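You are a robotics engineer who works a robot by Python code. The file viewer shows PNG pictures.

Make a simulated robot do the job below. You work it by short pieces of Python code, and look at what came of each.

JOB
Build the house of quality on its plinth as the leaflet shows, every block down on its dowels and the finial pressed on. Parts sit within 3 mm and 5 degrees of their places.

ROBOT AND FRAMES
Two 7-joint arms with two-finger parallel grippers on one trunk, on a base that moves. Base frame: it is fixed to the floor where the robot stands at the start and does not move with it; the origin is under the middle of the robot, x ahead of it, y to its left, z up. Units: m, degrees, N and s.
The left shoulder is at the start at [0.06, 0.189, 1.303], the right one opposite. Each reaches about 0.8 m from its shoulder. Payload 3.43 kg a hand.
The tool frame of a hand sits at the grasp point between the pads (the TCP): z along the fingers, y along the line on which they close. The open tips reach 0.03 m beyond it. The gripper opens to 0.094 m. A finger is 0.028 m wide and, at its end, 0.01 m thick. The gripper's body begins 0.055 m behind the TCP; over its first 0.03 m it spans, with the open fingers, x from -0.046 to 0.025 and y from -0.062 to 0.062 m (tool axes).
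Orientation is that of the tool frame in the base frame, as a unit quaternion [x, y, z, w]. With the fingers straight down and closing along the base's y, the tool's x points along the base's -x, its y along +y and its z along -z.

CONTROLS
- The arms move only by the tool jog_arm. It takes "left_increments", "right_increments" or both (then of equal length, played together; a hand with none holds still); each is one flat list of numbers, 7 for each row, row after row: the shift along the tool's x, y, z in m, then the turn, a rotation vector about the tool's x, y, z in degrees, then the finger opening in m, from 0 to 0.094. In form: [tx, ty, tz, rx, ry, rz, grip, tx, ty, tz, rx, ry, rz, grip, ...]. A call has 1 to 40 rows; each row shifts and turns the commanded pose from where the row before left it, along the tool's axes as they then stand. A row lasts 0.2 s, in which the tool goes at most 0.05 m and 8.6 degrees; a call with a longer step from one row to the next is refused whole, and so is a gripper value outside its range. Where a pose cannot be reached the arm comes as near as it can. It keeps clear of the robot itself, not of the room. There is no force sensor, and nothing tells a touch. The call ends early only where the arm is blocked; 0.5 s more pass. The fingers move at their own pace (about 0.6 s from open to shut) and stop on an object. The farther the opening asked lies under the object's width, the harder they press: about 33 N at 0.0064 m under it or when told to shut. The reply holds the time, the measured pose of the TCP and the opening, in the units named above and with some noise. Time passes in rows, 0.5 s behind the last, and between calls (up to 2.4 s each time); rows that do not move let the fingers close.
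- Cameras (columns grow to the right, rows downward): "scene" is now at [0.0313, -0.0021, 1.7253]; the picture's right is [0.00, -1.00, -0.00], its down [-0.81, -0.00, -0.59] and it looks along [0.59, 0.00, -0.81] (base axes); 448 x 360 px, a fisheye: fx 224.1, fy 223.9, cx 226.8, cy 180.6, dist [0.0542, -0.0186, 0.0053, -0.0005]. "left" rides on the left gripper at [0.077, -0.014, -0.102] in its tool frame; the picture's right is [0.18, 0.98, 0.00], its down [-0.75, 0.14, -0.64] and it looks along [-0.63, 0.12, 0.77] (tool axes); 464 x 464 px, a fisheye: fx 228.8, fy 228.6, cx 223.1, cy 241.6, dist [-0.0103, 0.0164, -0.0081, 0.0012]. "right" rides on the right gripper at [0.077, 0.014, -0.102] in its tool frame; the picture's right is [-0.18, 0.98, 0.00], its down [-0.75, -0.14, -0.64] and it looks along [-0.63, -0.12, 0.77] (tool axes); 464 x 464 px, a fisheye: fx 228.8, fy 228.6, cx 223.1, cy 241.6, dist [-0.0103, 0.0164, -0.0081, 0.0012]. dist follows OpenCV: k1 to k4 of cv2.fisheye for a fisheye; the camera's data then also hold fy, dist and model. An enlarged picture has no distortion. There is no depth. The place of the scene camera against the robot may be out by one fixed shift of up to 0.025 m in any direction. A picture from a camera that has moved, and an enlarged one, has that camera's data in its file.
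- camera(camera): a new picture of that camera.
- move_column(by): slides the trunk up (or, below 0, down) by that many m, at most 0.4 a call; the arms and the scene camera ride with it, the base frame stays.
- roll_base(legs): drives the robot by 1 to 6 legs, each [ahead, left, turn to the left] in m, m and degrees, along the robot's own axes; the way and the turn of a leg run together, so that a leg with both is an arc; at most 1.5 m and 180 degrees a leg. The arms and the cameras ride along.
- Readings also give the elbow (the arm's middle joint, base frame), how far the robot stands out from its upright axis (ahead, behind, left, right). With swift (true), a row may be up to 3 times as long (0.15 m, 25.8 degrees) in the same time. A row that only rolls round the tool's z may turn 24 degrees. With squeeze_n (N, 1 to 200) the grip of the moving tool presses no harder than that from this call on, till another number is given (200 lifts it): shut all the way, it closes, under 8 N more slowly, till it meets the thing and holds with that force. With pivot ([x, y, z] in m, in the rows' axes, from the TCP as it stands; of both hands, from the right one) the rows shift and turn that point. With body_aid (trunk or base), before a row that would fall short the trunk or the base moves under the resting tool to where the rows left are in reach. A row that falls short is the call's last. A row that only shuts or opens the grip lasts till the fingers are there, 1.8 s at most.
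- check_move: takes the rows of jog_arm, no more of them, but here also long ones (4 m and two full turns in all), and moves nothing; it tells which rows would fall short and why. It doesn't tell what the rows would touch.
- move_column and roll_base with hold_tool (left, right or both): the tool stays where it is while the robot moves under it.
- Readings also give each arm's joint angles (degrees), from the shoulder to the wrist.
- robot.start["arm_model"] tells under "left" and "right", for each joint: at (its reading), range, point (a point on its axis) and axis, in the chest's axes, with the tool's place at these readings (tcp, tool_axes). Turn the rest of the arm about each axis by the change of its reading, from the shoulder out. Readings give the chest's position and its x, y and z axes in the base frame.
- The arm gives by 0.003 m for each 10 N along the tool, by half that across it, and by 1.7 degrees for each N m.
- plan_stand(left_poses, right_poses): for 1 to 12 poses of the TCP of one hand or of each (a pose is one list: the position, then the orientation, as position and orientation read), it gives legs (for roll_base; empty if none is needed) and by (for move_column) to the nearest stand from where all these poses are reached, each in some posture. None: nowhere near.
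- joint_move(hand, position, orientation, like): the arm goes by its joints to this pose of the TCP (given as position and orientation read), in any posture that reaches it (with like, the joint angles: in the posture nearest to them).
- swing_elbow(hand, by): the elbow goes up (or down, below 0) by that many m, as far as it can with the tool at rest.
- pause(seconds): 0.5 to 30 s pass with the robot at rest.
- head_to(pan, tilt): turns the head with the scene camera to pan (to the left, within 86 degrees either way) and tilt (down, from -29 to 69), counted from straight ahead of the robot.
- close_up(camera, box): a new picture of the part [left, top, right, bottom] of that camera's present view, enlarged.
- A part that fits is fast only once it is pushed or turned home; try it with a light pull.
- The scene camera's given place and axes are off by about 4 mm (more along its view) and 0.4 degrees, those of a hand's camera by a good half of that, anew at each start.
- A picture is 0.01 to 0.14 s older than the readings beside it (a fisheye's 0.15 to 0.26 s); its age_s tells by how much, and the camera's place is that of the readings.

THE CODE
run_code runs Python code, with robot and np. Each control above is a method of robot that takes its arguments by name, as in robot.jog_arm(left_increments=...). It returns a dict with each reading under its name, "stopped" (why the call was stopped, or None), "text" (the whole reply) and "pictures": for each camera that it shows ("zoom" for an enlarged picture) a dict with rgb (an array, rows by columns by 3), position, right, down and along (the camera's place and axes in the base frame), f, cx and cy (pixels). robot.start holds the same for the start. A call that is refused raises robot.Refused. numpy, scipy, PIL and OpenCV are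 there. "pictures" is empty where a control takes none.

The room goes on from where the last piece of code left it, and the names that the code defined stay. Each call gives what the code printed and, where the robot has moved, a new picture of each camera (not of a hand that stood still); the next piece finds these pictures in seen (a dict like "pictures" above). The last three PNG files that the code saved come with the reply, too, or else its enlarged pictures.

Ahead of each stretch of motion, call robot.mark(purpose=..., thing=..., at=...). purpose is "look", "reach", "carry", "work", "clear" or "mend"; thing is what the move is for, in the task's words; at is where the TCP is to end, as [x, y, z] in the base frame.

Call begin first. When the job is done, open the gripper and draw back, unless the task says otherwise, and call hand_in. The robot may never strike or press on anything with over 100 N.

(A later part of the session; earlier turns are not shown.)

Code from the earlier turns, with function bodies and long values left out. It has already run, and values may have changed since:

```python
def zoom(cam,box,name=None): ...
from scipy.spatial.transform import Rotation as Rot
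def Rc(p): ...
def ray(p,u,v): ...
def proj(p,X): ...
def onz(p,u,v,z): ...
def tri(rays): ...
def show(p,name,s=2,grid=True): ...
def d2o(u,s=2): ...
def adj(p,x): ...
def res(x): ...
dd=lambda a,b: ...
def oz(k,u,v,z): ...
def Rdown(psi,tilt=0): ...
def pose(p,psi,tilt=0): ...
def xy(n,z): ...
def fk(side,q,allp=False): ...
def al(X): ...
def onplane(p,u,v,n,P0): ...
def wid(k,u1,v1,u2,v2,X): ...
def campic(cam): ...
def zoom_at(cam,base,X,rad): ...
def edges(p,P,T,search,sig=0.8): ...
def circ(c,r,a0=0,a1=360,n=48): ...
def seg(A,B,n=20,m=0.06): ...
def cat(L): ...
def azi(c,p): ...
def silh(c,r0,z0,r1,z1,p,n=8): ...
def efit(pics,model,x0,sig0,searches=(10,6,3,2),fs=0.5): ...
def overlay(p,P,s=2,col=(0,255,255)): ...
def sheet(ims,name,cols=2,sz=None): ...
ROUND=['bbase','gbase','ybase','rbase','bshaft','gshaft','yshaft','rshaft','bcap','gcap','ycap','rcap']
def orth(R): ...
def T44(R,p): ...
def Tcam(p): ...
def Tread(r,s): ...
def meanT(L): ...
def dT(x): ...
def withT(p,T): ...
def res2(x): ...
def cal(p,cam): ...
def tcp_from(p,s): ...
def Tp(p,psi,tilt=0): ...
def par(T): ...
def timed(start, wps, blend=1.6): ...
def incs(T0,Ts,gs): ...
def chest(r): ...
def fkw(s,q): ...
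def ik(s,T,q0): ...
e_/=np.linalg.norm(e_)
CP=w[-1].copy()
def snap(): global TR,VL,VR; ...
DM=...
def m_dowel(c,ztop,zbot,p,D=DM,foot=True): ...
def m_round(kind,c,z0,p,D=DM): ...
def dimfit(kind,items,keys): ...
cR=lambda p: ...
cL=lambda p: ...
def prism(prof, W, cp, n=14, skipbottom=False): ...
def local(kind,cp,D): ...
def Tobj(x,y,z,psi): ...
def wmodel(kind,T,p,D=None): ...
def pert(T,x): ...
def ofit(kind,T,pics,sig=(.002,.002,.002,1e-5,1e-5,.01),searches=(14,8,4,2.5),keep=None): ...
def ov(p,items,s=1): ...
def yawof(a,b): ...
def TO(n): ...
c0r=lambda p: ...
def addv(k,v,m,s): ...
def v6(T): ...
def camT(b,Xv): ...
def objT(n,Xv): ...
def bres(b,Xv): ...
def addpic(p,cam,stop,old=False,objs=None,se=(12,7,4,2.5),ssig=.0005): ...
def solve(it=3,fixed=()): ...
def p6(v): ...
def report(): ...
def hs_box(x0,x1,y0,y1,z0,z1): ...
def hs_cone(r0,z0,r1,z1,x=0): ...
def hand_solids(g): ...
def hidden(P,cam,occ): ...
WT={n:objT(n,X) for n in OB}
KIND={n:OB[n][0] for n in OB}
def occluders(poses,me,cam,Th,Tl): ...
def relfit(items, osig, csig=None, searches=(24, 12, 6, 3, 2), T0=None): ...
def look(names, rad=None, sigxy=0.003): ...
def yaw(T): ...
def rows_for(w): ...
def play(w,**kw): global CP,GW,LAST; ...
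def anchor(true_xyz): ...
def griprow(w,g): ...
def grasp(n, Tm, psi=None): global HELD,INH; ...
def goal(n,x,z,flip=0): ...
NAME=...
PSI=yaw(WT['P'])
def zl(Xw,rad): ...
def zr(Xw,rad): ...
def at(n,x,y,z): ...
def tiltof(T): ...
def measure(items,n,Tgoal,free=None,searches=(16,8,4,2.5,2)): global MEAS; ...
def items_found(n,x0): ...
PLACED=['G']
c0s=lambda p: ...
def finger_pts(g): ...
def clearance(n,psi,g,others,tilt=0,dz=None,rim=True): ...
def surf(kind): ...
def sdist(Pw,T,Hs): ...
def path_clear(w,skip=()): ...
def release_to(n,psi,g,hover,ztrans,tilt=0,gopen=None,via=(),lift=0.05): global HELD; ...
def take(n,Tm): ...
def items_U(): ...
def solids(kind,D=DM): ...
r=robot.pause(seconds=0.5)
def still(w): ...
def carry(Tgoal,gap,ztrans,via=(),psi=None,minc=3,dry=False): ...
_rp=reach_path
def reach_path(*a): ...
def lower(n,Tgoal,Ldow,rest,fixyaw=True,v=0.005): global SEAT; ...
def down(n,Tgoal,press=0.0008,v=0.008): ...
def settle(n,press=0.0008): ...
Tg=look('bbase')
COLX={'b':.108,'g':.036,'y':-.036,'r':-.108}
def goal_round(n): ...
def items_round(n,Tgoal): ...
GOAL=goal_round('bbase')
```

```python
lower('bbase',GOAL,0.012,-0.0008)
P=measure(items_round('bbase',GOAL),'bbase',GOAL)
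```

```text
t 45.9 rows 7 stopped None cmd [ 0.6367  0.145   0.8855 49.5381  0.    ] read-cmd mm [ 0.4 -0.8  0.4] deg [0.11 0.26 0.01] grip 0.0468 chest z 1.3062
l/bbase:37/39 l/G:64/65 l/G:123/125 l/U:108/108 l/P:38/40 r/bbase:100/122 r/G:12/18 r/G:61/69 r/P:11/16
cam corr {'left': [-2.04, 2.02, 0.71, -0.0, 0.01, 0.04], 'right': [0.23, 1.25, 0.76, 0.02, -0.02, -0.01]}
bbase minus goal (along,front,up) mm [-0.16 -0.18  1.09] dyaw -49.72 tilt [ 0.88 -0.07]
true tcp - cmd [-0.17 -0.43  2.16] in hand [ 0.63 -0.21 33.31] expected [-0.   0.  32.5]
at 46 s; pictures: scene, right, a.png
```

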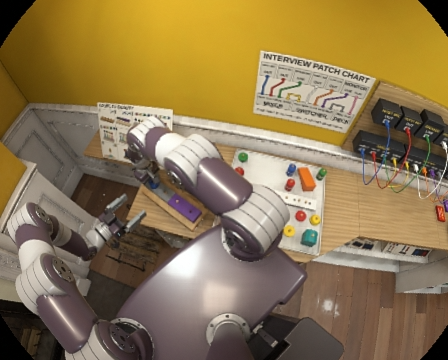

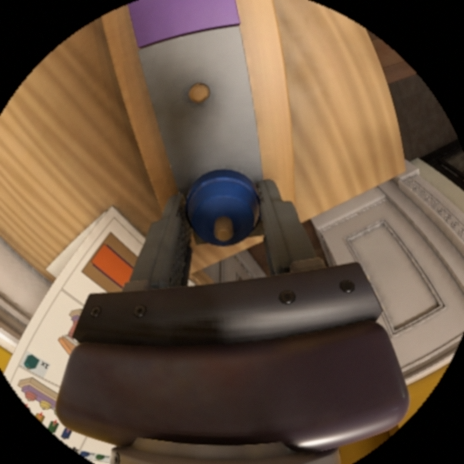

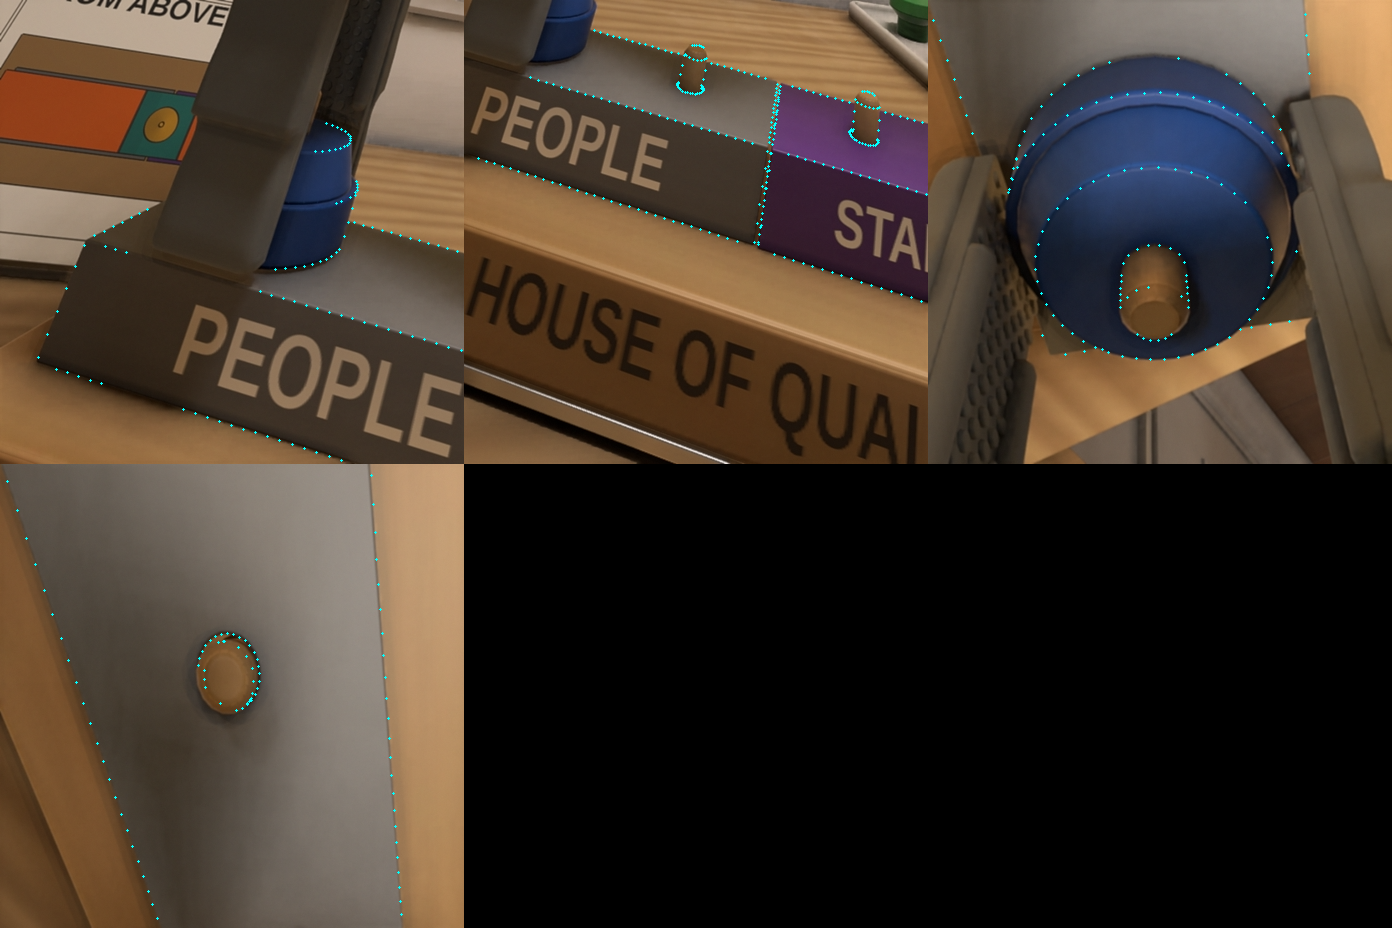

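```python
def still(w): return np.vstack([w,w[-1],w[-1]])
def check_placed(ns,goals,name='b.png'):
    # left camera only: free parts sit level, so only their places are fitted
    its=[];st=PLACED+['P']
    for n in ns:
        c=WT[n][:3,3];its.append((zl(c+[0,0,.018],.05),'left',[o for o in st if o in('P','G','U','W') or np.linalg.norm(WT[o][:2,3]-c[:2])<.08]))
    c=WT[ns[0]][:3,3];o=c+(-1 if (c-WT['P'][:3,3])@e_>0 else 1)*0.09*e_;o[2]=max(0.85,c[2]-.03)
    its.append((zl(o,.05),'left',[k for k in st if k in('P','G','U','W') or np.linalg.norm(WT[k][:2,3]-o[:2])<.08]))
    P,C,info,ims=relfit(its,{n:[.0006,.0006,.002,.006,.006,1e-7 if n in ROUND+['fin'] else .005] for n in ns},{'left':[.0015]*3+[.001]*3},(14,7,4,2.5,2))
    sheet(ims,name,3)
    for n,g in zip(ns,goals):
        print('placed',n,((P[n][:3,3]-g[:3,3])@WT['P'][:3,:3]*1000).round(2),'tilt',tiltof(P[n]),'dyaw',round((yaw(P[n])-yaw(g)+180)%360-180,2) if n not in ROUND+['fin'] else '')
        WT[n]=Tobj(*P[n][:3,3],yaw(P[n]))
    print(info)
GOALS={'G':goal('G',.072,0),'U':goal('U',-.072,0),'bbase':GOAL}
settle('bbase');WT['bbase'][2,3]=GOAL[2,3]
release_to('gbase',PSI,0.060,0.05,0.945,lift=0.055)
check_placed(['bbase'],[GOAL])
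Tg=look('gbase')
```

```text
clear [(4.0, 'G', 0.0), (7.2, 'bbase', 0.3), (24.3, 'gbase', 14.0), (24.5, 'O1', 15.0)]
t 46.5 rows 1 stopped None cmd [ 0.6365  0.1446  0.8868 49.5381  0.    ] read-cmd mm [ 0.5 -3.3 -3. ] deg [0.26 0.05 0.1 ] grip 0.0638 chest z 1.3069
t 50.4 rows 17 stopped None cmd [ 0.5319 -0.2071  0.8879 49.5381  0.    ] read-cmd mm [ 1.6 -2.8 -1. ] deg [ 0.26  0.1  -0.05] grip 0.0603 chest z 1.3064
placed bbase [ 0.02 -0.02  0.28] tilt [-0.08  0.04] dyaw 
l/G:108/110 l/bbase:114/143 l/P:6/7 l/G:120/122 l/U:105/106 l/P:38/40
gbase r/gbase:133/147 shift [-0.36 -0.54 -0.37] yaw -0.0
at 50 s; pictures: scene, right, b.png, a.png
```

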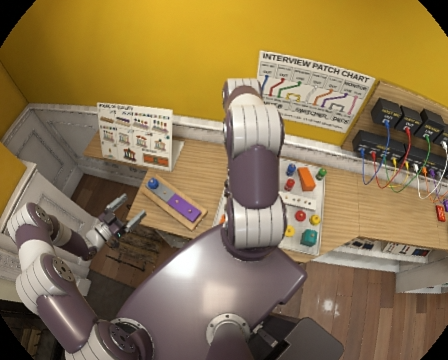

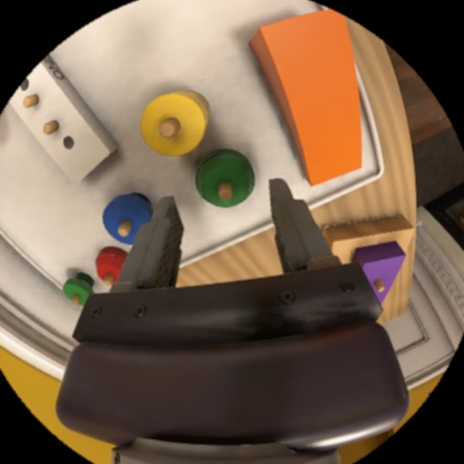

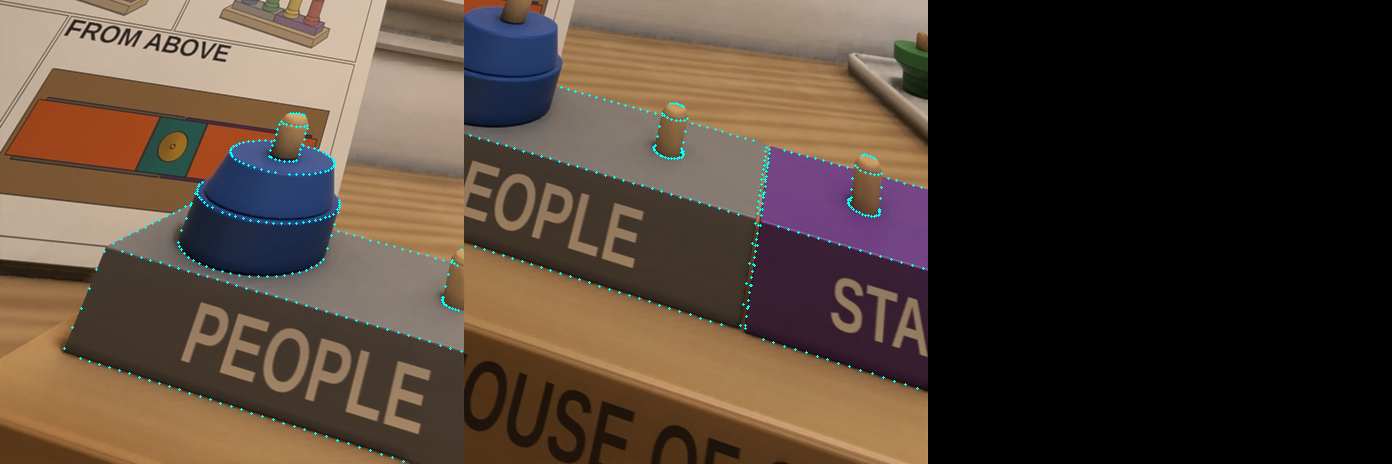

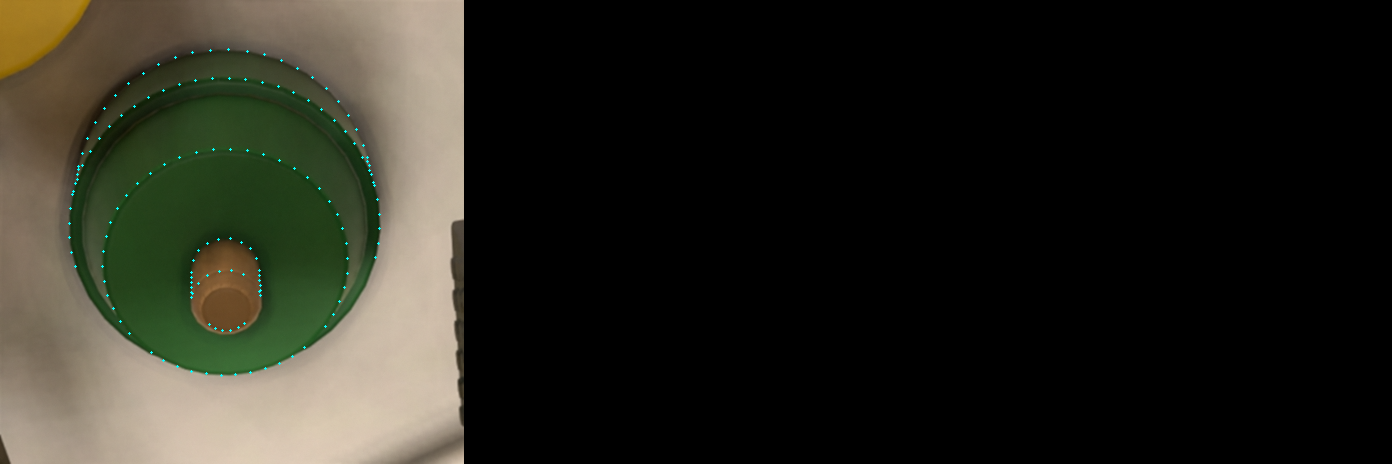

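```python
take('gbase',Tg)
GOAL=GOALS['gbase']=goal_round('gbase')
carry(GOAL,0.012+0.010,0.925)
P=measure(items_round('gbase',GOAL),'gbase',GOAL)
```

```text
t 52.1 rows 5 stopped None cmd [ 0.5319 -0.2071  0.8379 49.5381  0.    ] read-cmd mm [ 0.3 -0.1 -0.7] deg [0.26 0.05 0.1 ] grip 0.0467 chest z 1.3064
clear [(9.9, 'P', 13.0), (10.7, 'bcap', 0.0), (16.4, 'yshaft', 0.7), (20.3, 'O1', 0.0)]
t 55.2 rows 15 stopped None cmd [ 0.5896  0.0896  0.9077 49.5381  0.    ] read-cmd mm [0.7 0.5 0.1] deg [ 0.26  0.1  -0.05] grip 0.0467 chest z 1.3071
l/gbase:38/44 l/G:72/81 l/U:37/39 l/bbase:66/75 l/P:10/13 l/G:51/53 l/U:212/214 l/P:40/47 r/gbase:106/128 r/G:20/30 r/G:16/21 r/U:67/72 r/P:10/18
cam corr {'left': [-1.64, 1.03, 0.72, 0.02, 0.03, 0.04], 'right': [0.45, 0.59, -0.47, 0.0, 0.01, 0.1]}
gbase minus goal (along,front,up) mm [-0.1   0.04 21.51] dyaw -49.58 tilt [ 0.41 -0.43]
true tcp - cmd [0.4  0.61 0.36] in hand [ 0.99 -0.14 33.34] expected [-0.   0.  32.5]
at 55 s; pictures: scene, right, a.png
```

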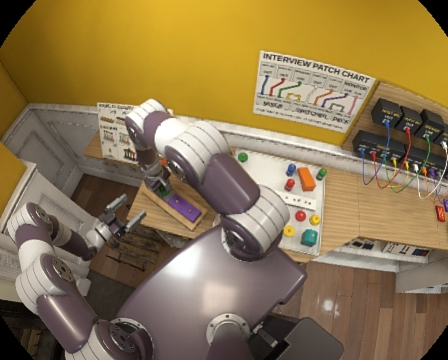

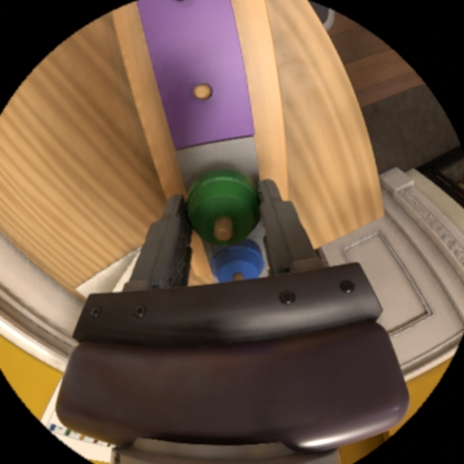

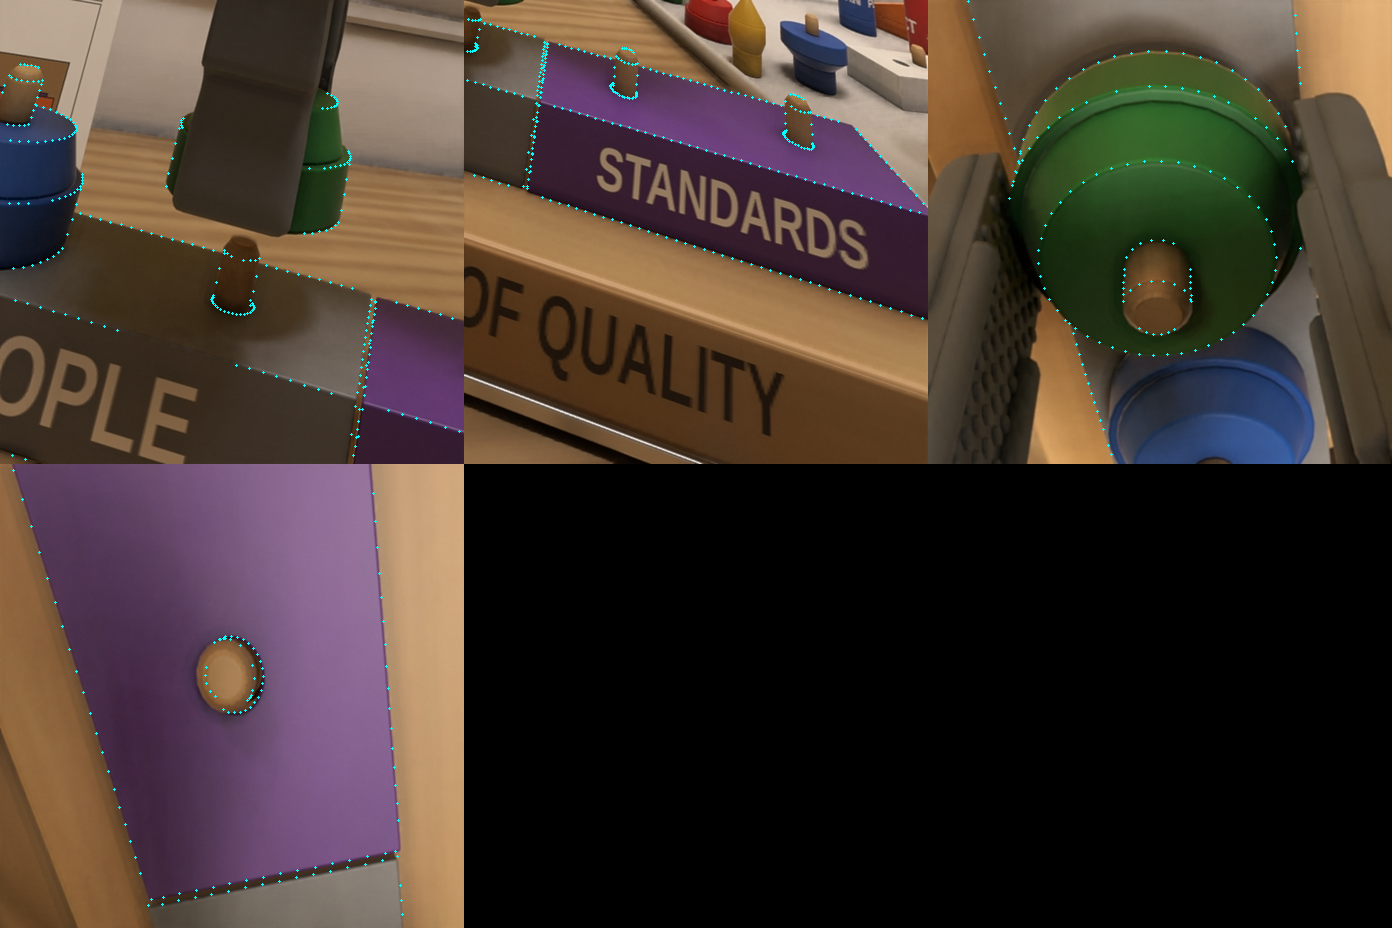

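```python
def seat(n,Ld=0.012,press=0.001):
    lower(n,GOALS[n],Ld,-press)
    P=measure(items_round(n,GOALS[n]),n,GOALS[n])
    d=(P[n][:3,3]-GOALS[n][:3,3])*1000
    assert abs(d[2])<1.6 and np.hypot(d[0],d[1])<1.3 and np.abs(tiltof(P[n])).max()<2.5,'not seated'
    settle(n,press);WT[n][2,3]=GOALS[n][2,3]
seat('gbase')
left=lambda:[o for o in WT if o not in PLACED and o!='P']
for n in('ybase','rbase'):
    for g in(.056,.060): print(n,g,[(p,)+clearance(n,p,g,left(),rim=False)+(clearance(n,p,g,[])[0],) for p in range(50,100,5)])
```

```text
t 56.9 rows 8 stopped None cmd [ 0.5901  0.0902  0.8856 49.5381  0.    ] read-cmd mm [1.1 0.1 0.5] deg [ 0.16  0.21 -0.1 ] grip 0.0467 chest z 1.3072
l/gbase:41/45 l/G:57/65 l/U:50/50 l/bbase:83/97 l/G:33/33 l/U:213/214 l/P:38/40 r/gbase:107/127 r/G:21/22 r/G:17/19 r/U:58/71 r/P:7/14
cam corr {'left': [-1.97, 0.87, 0.99, 0.04, 0.01, 0.02], 'right': [-0.02, 1.01, 0.32, 0.01, -0.0, -0.02]}
gbase minus goal (along,front,up) mm [ 0.07  0.48 -0.11] dyaw -49.58 tilt [ 1.13 -0.44]
true tcp - cmd [-0.34  0.42  0.9 ] in hand [ 0.96 -0.13 33.34] expected [-0.   0.  32.5]
ybase 0.056 [(50, 4.2, 'W', 1.6), (55, 1.7, 'W', 4.1), (60, 2.2, 'W', 7.1), (65, 3.0, 'W', 10.3), (70, 4.0, 'W', 13.5), (75, 4.2, 'W', 10.2), (80, 4.6, 'W', 7.0), (85, 3.5, 'W', 4.0), (90, 4.0, 'W', 1.5), (95, 1.7, 'W', -1.1)]
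ybase 0.06 [(50, 4.6, 'W', 0.9), (55, 1.2, 'W', 3.6), (60, 0.2, 'W', 6.8), (65, 1.0, 'W', 10.2), (70, 2.0, 'W', 13.4), (75, 2.2, 'W', 10.0), (80, 2.7, 'W', 6.6), (85, 1.6, 'W', 3.5), (90, 2.1, 'W', 0.8), (95, 0.1, 'W', -1.9)]
rbase 0.056 [(50, 6.6, 'gcap', 6.7), (55, 6.6, 'gcap', 9.5), (60, 7.6, 'gcap', 12.5), (65, 8.4, 'gcap', 15.7), (70, 8.2, 'fin', 19.0), (75, 7.7, 'fin', 15.7), (80, 7.3, 'gcap', 12.5), (85, 6.6, 'gcap', 9.5), (90, 6.6, 'gcap', 6.7), (95, 7.6, 'gcap', 4.0)]
rbase 0.06 [(50, 4.7, 'gcap', 6.0), (55, 4.6, 'gcap', 9.0), (60, 5.6, 'gcap', 12.2), (65, 6.4, 'gcap', 15.5), (70, 6.5, 'gcap', 19.0), (75, 6.1, 'fin', 15.5), (80, 5.3, 'gcap', 12.2), (85, 4.6, 'gcap', 9.0), (90, 4.8, 'gcap', 6.0), (95, 6.0, 'gcap', 3.2)]
at 57 s; pictures: scene, right, a.png
```

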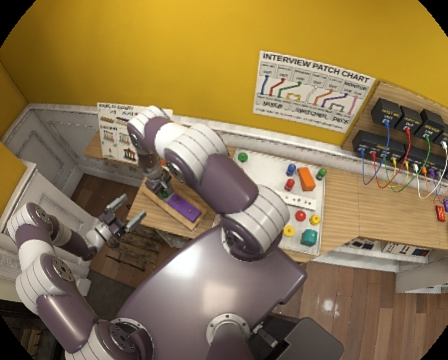

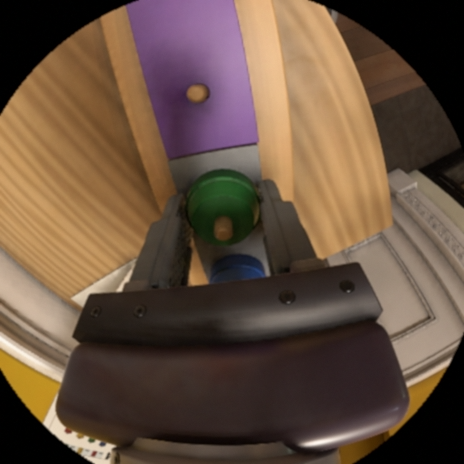

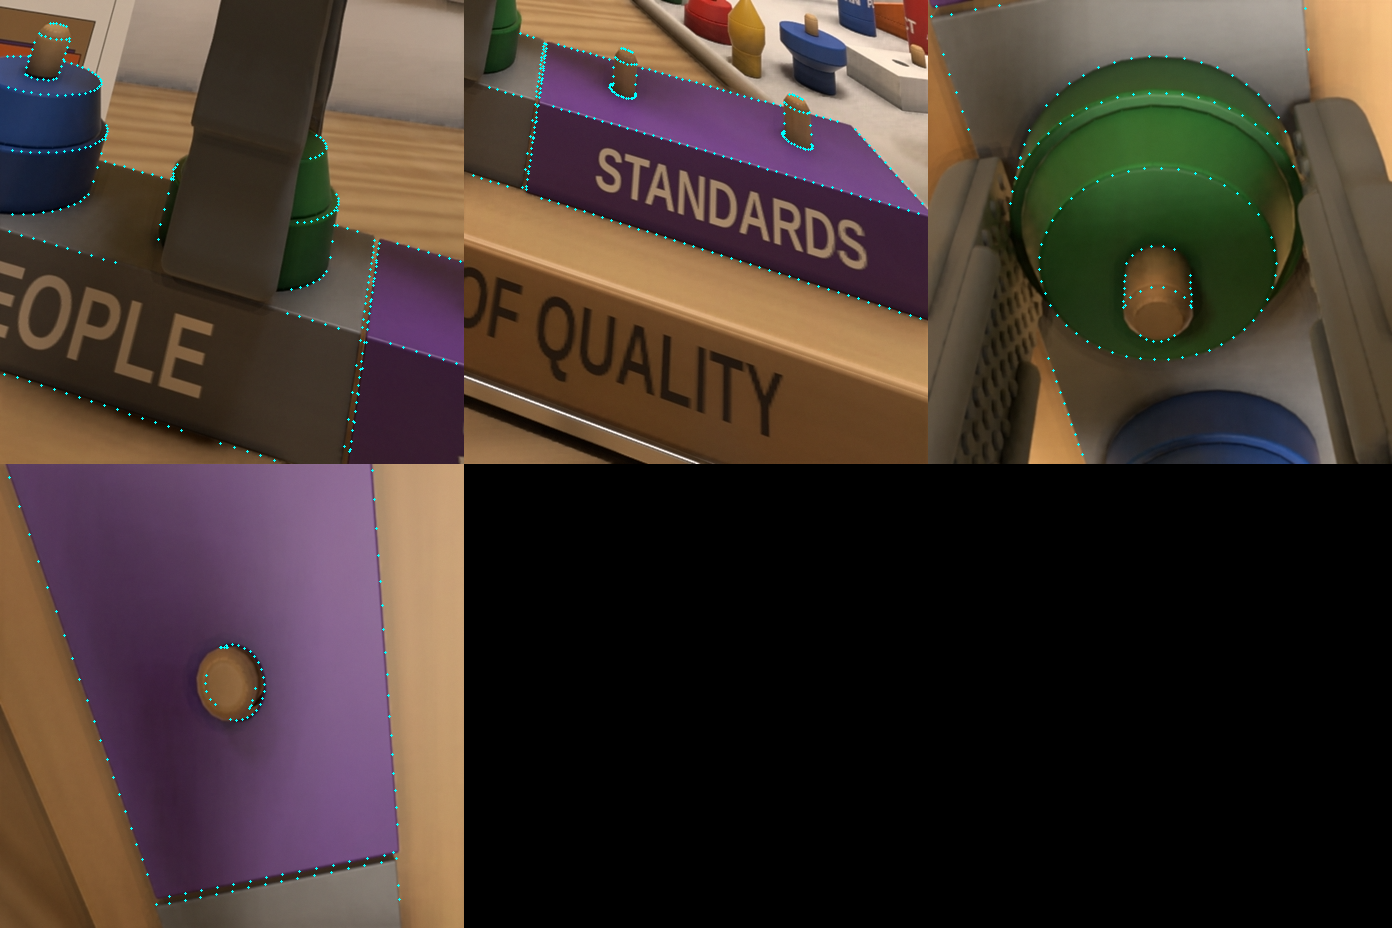

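```python
release_to('ybase',73,0.056,0.05,0.945,lift=0.055)
check_placed(['gbase'],[GOALS['gbase']])
Tg=look('ybase')
```

```text
clear [(3.4, 'G', 0.0), (7.5, 'gbase', 0.7), (23.1, 'ybase', 21.3), (23.4, 'U', 1.7)]
t 57.7 rows 1 stopped None cmd [ 0.5898  0.0906  0.8855 49.5381  0.    ] read-cmd mm [ 0.7 -0.9  0.4] deg [ 0.16  0.06 -0.15] grip 0.0638 chest z 1.3071
t 62.5 rows 24 stopped None cmd [ 0.4228 -0.5486  0.8879 73.      0.    ] read-cmd mm [ 2.  -1.8 -0.5] deg [ 0.17  0.09 -0.07] grip 0.057 chest z 1.307
placed gbase [0.2  0.48 0.14] tilt [-0.02 -0.08] dyaw 
l/G:88/89 l/U:67/68 l/bbase:98/115 l/gbase:126/141 l/P:6/6 l/G:33/33 l/U:209/211 l/P:37/39
ybase r/ybase:118/142 shift [ 0.98 -1.05  0.64] yaw 0.0
at 63 s; pictures: scene, right, b.png, a.png
```

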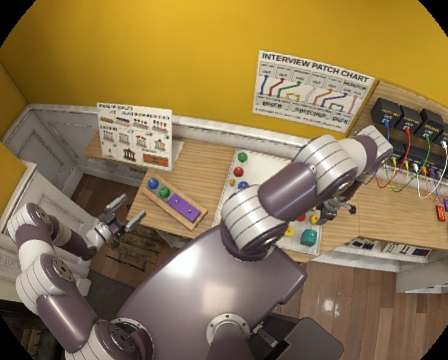

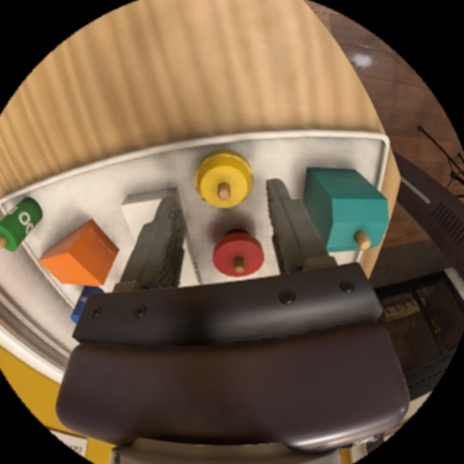

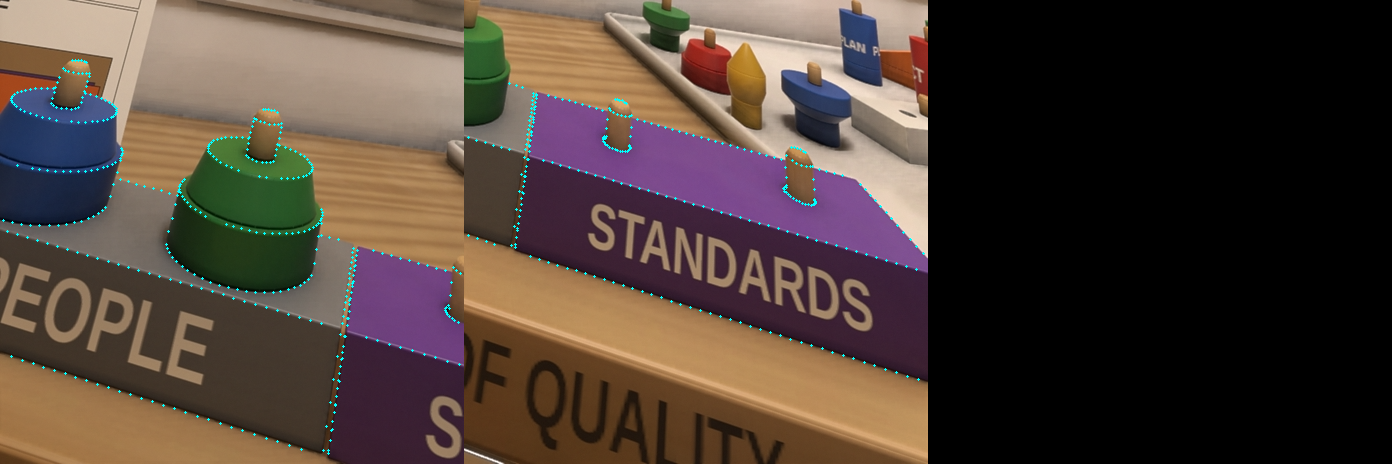

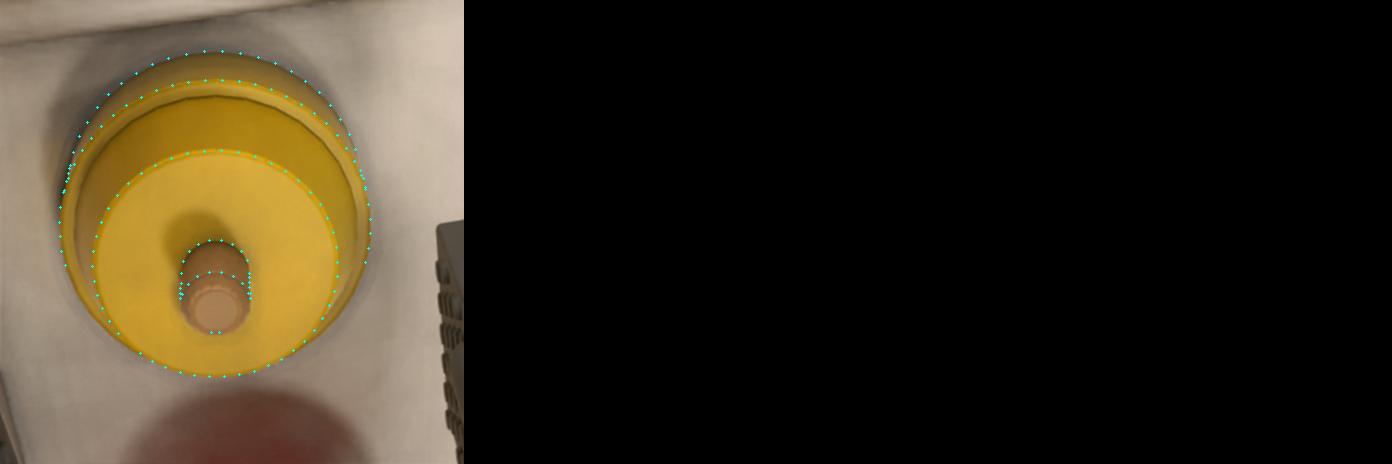

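```python
its=[(zr(at('W',-.125,0,.015),.04),'right',['W']),(zr(at('ybase',0,0,.015),.034),'right',['ybase'])]
Pq,C,info,ims=relfit(its,{'W':[.001,.001,.0003,1e-4,1e-4,.002]},{'right':[.002]*3+[.001]*3});print(info,(Pq['W'][:3,3]-WT['W'][:3,3])*1000)
assert np.linalg.norm(Pq['W'][:2,3]-WT['W'][:2,3])<0.002
take('ybase',Tg)
GOAL=GOALS['ybase']=goal_round('ybase')
carry(GOAL,0.012+0.010,0.94)
P=measure(items_round('ybase',GOAL),'ybase',GOAL)
```

```text
r/W:47/61 r/ybase:119/143 [-0.3304  0.2835 -0.073 ]
t 64.1 rows 5 stopped None cmd [ 0.4228 -0.5486  0.8379 73.      0.    ] read-cmd mm [ 2.8 -1.1 -0.7] deg [0.17 0.16 0.02] grip 0.0467 chest z 1.307
clear [(8.0, 'W', 0.0), (9.9, 'P', 22.0), (11.8, 'rcap', 2.3), (21.8, 'gbase', 22.0)]
t 69.0 rows 24 stopped None cmd [ 0.5429  0.0348  0.9077 49.5381  0.    ] read-cmd mm [-0.7  0.2  1.8] deg [0.16 0.15 0.06] grip 0.0467 chest z 1.3065
l/ybase:38/38 l/G:26/27 l/U:123/128 l/gbase:31/36 l/P:21/23 l/G:132/133 l/U:56/56 l/bbase:76/97 l/gbase:129/146 r/ybase:122/132 r/G:14/14 r/U:16/16 r/U:63/67 r/P:14/20
cam corr {'left': [-1.91, 1.23, 1.04, 0.06, 0.04, 0.04], 'right': [0.31, 0.57, 0.6, 0.02, 0.0, 0.08]}
ybase minus goal (along,front,up) mm [ 2.5   0.44 22.72] dyaw -73.01 tilt [ 0.42 -0.53]
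true tcp - cmd [0.53 1.23 1.45] in hand [-1.21 -0.04 33.23] expected [-0.   0.  32.5]
at 69 s; pictures: scene, right, a.png
```

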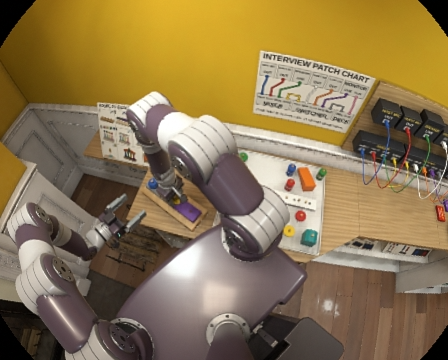

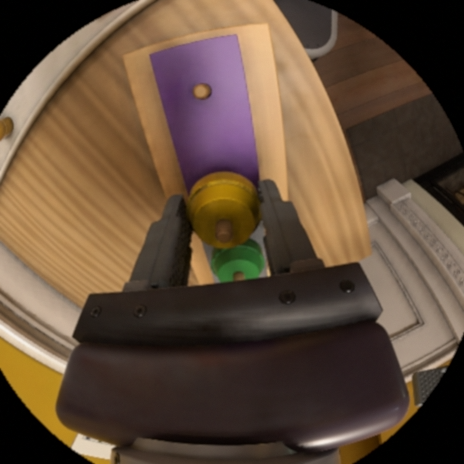

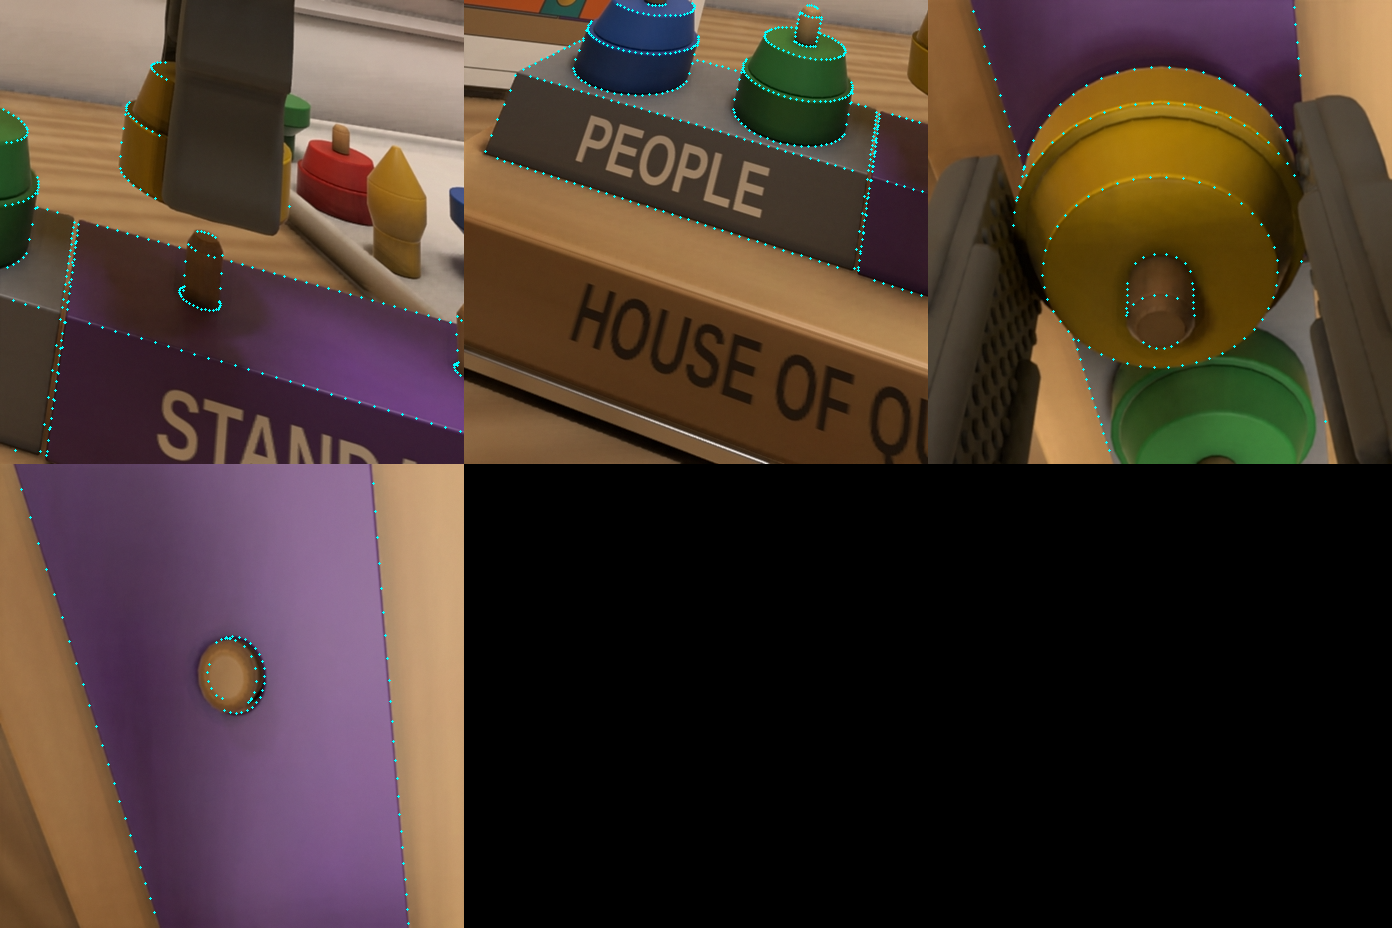

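```python
seat('ybase')
release_to('rbase',68,0.058,0.05,0.94,lift=0.055)
check_placed(['ybase'],[GOALS['ybase']])
Tg=look('rbase')
```

```text
t 70.7 rows 8 stopped None cmd [ 0.5421  0.0338  0.8855 49.5381  0.    ] read-cmd mm [ 2.  -1.6  0.6] deg [ 0.16  0.21 -0.1 ] grip 0.0467 chest z 1.3075
l/ybase:34/37 l/G:30/31 l/U:97/100 l/gbase:48/53 l/P:8/8 l/G:132/133 l/U:54/54 l/bbase:78/98 l/gbase:126/146 r/ybase:114/129 r/G:15/16 r/U:18/18 r/U:62/68 r/P:10/20
cam corr {'left': [-2.29, 1.3, 0.98, 0.04, -0.02, 0.04], 'right': [0.97, 1.54, 0.75, 0.02, 0.01, 0.05]}
ybase minus goal (along,front,up) mm [ 0.1  -0.43  0.27] dyaw -73.01 tilt [ 0.11 -0.16]
true tcp - cmd [ 0.18 -0.21  1.29] in hand [-1.32 -0.11 33.25] expected [-0.   0.  32.5]
clear [(3.3, 'U', 0.0), (7.6, 'ybase', 0.7), (22.6, 'gcap', 14.0), (23.0, 'rbase', 13.3)]
t 71.3 rows 1 stopped None cmd [ 0.5423  0.0336  0.8858 49.5381  0.    ] read-cmd mm [ 0.7 -1.8 -1.9] deg [ 0.16  0.1  -0.05] grip 0.0639 chest z 1.3075
t 74.6 rows 16 stopped None cmd [ 0.6944 -0.2427  0.8879 68.      0.    ] read-cmd mm [ 2.  -1.4 -0.9] deg [-0.02 -0.03  0.16] grip 0.0588 chest z 1.3107
placed ybase [-0.05 -0.57  0.08] tilt [0.1  0.56] dyaw 
l/G:34/35 l/U:129/131 l/gbase:75/84 l/ybase:143/146 l/P:20/20 l/G:125/125 l/U:51/52 l/bbase:120/141 l/gbase:127/146
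rbase r/rbase:134/146 shift [-1.36 -0.    0.5 ] yaw -0.0
at 75 s; pictures: scene, right, b.png, a.png
```

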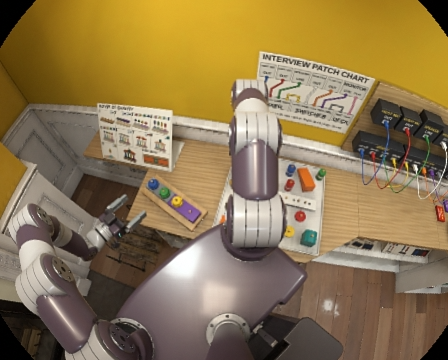

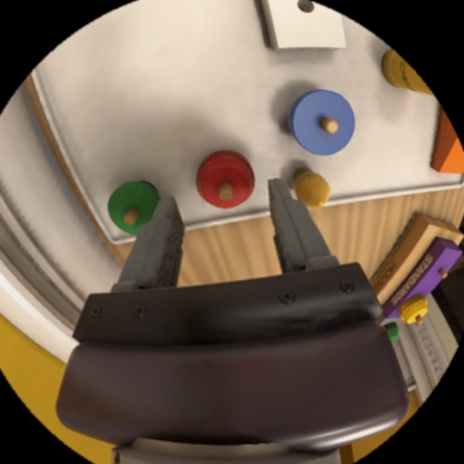

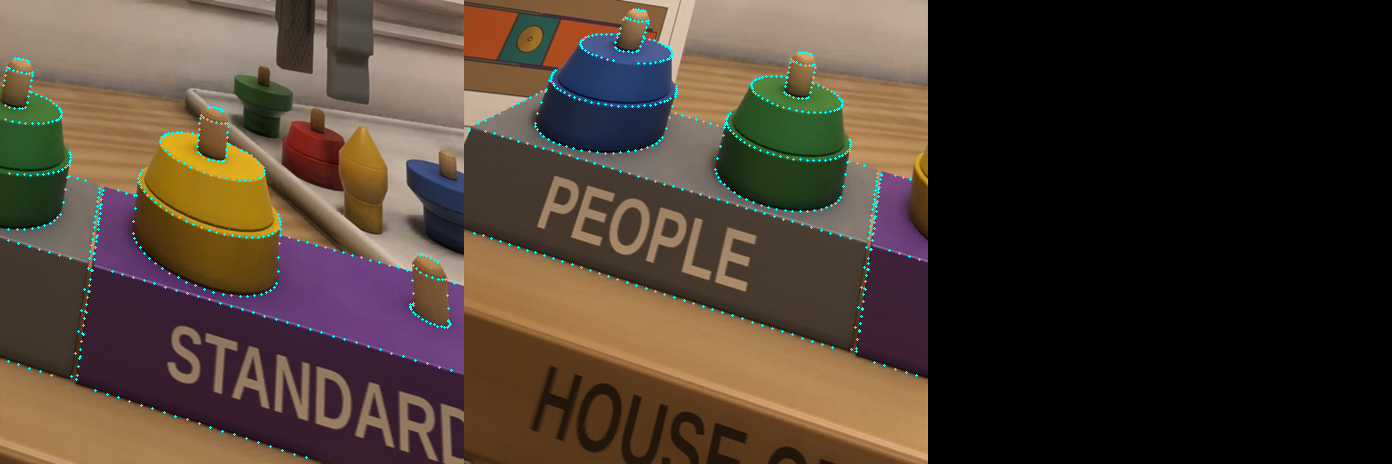

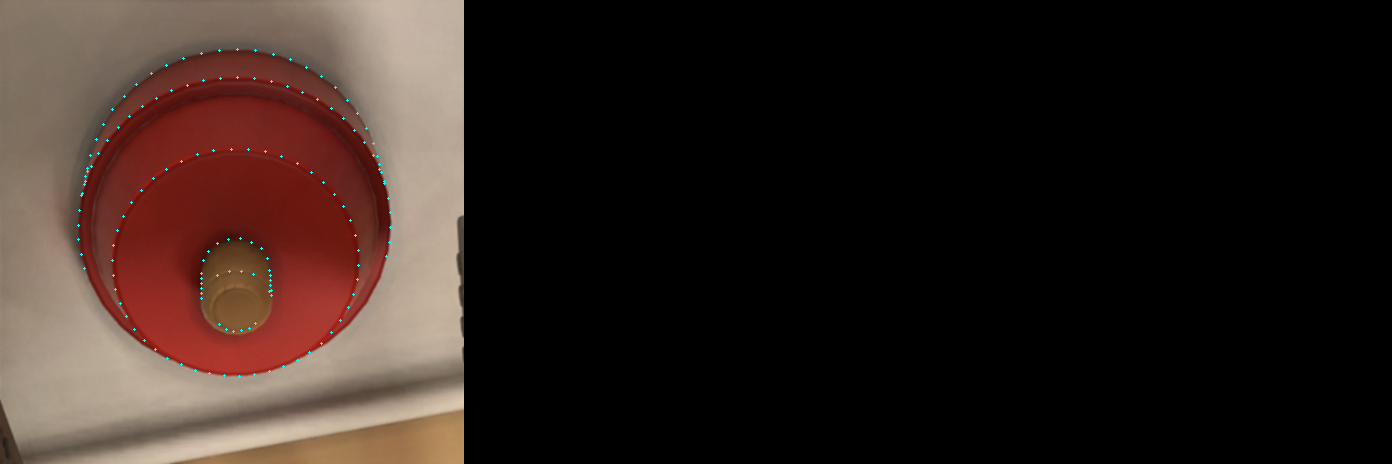

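```python
FINP=[(zr(at('fin',0,0,.023),.032),'right'),(zl(at('fin',0,0,.023),.032),'left')]
take('rbase',Tg)
GOAL=GOALS['rbase']=goal_round('rbase')
carry(GOAL,0.012+0.010,0.925)
P=measure(items_round('rbase',GOAL),'rbase',GOAL)
```

```text
t 76.2 rows 5 stopped None cmd [ 0.6944 -0.2427  0.8379 68.      0.    ] read-cmd mm [ 3.9 -0.4 -0.1] deg [-0.02 -0.03 -0.25] grip 0.0456 chest z 1.3106
clear [(8.6, 'gcap', 1.7), (9.9, 'P', 13.0), (10.7, 'bcap', 0.0), (11.1, 'fin', 1.7)]
t 79.5 rows 15 stopped None cmd [ 0.4962 -0.02    0.9077 49.5381  0.    ] read-cmd mm [ 0.   1.1 -0.5] deg [-0.1   0.05  0.1 ] grip 0.0455 chest z 1.3104
l/rbase:41/43 l/U:97/106 l/ybase:35/42 l/P:12/14 l/G:70/70 l/U:121/125 l/gbase:70/82 l/ybase:113/139 l/P:5/7 r/rbase:113/128 r/U:30/30 r/U:56/56
cam corr {'left': [-1.63, 1.22, 0.99, 0.04, 0.07, 0.03], 'right': [-1.41, 0.98, 0.77, 0.04, -0.01, 0.03]}
rbase minus goal (along,front,up) mm [-1.19  2.62 23.43] dyaw -68.03 tilt [ 0.21 -0.1 ]
true tcp - cmd [-1.94  2.    1.42] in hand [ 1.54 -0.18 32.49] expected [ 0.   0.  32.5]
at 80 s; pictures: scene, right, a.png
```

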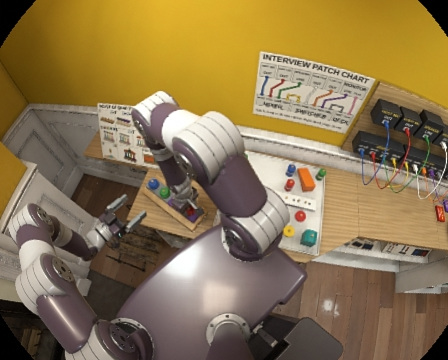

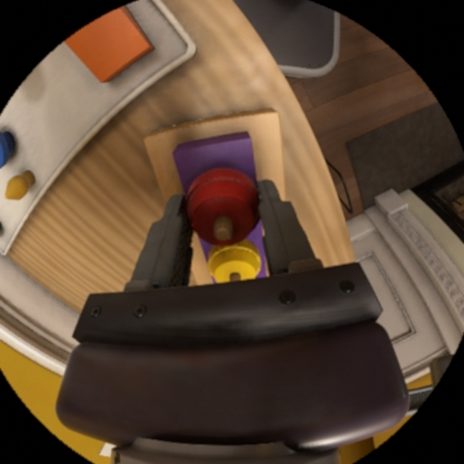

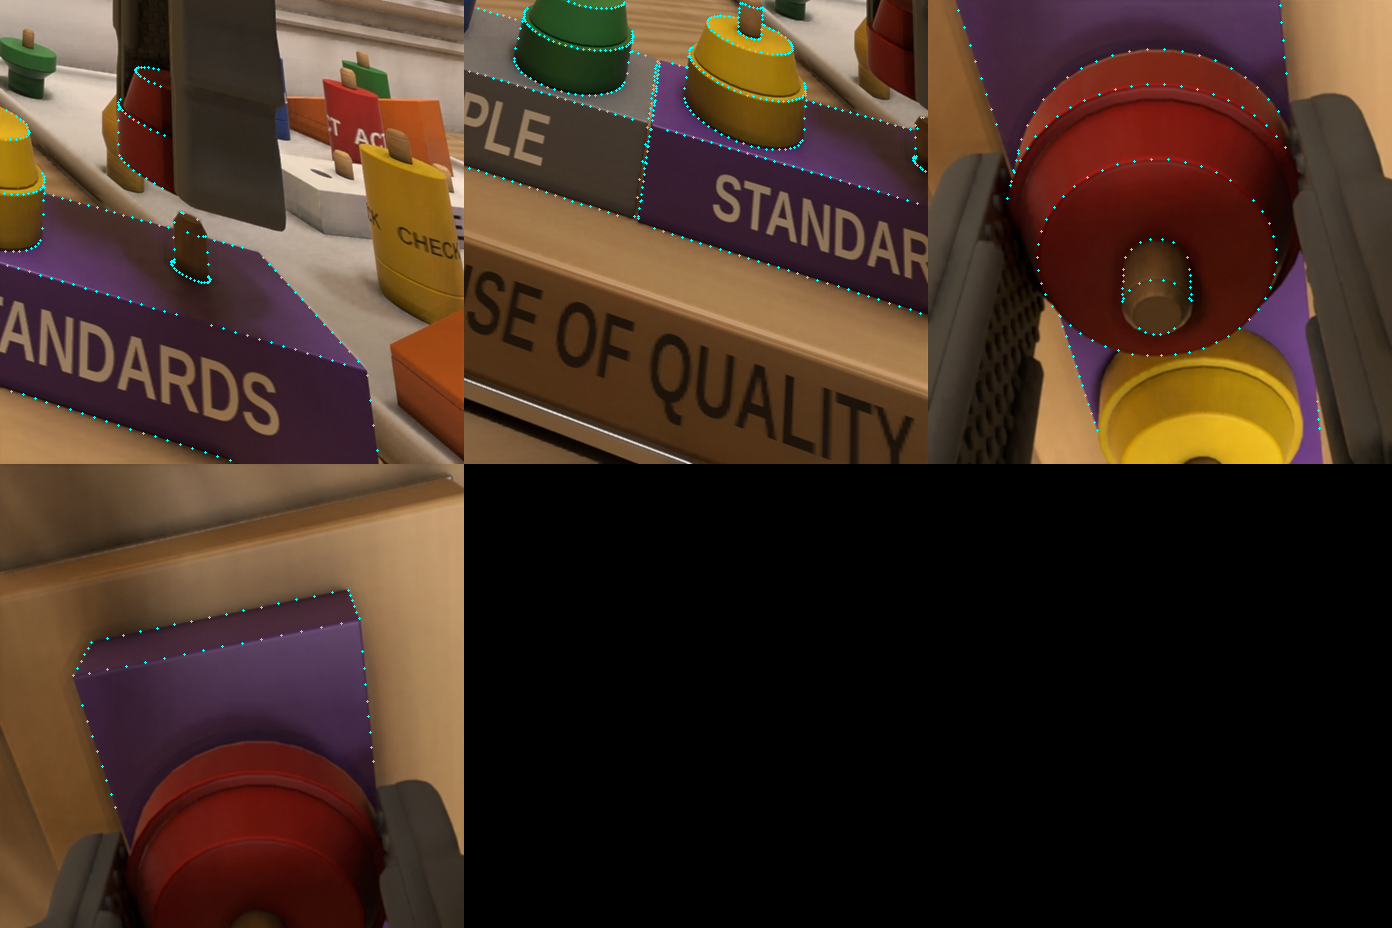

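```python
seat('rbase')
release_to('bshaft',PSI,0.050,0.055,0.945,lift=0.055)
check_placed(['rbase'],[GOALS['rbase']])
Tg=look('bshaft')
```

```text
t 81.2 rows 8 stopped None cmd [ 0.497  -0.0188  0.8847 49.5381  0.    ] read-cmd mm [ 1.5 -1.7  0.8] deg [ 0.   -0.2  -0.16] grip 0.0455 chest z 1.3089
l/rbase:39/43 l/U:72/73 l/ybase:48/57 l/G:70/70 l/U:105/106 l/gbase:67/82 l/ybase:116/139 r/rbase:107/127 r/U:29/29 r/U:50/50
cam corr {'left': [-2.24, 0.97, 1.22, 0.05, 0.03, 0.01], 'right': [0.1, -0.87, 0.0, -0.0, -0.0, 0.03]}
rbase minus goal (along,front,up) mm [ 0.24 -0.43  0.23] dyaw -68.03 tilt [ 0.19 -0.03]
true tcp - cmd [ 0.47 -0.18  1.2 ] in hand [ 1.4  -0.13 32.46] expected [ 0.   0.  32.5]
clear [(3.5, 'U', 0.0), (7.3, 'rbase', 0.7), (14.2, 'bshaft', 18.0), (23.8, 'P', 2.3)]
t 82.4 rows 1 stopped None cmd [ 0.4974 -0.019   0.8849 49.5381  0.    ] read-cmd mm [ 1.9  0.2 -2.2] deg [ 0.   -0.26 -0.01] grip 0.0639 chest z 1.311
t 86.7 rows 20 stopped None cmd [ 0.6723 -0.4862  0.9054 49.5381  0.    ] read-cmd mm [ 0.7 -1.  -1.9] deg [0.16 0.1  0.21] grip 0.0509 chest z 1.3083
placed rbase [ 0.09 -0.49  0.2 ] tilt [0.13 0.32] dyaw 
l/U:93/93 l/ybase:80/95 l/rbase:134/145 l/G:58/58 l/U:102/103 l/gbase:130/146 l/ybase:114/146
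bshaft r/bshaft:116/127 shift [ 0.47 -0.62 -0.13] yaw 0.0
at 87 s; pictures: scene, right, b.png, a.png
```

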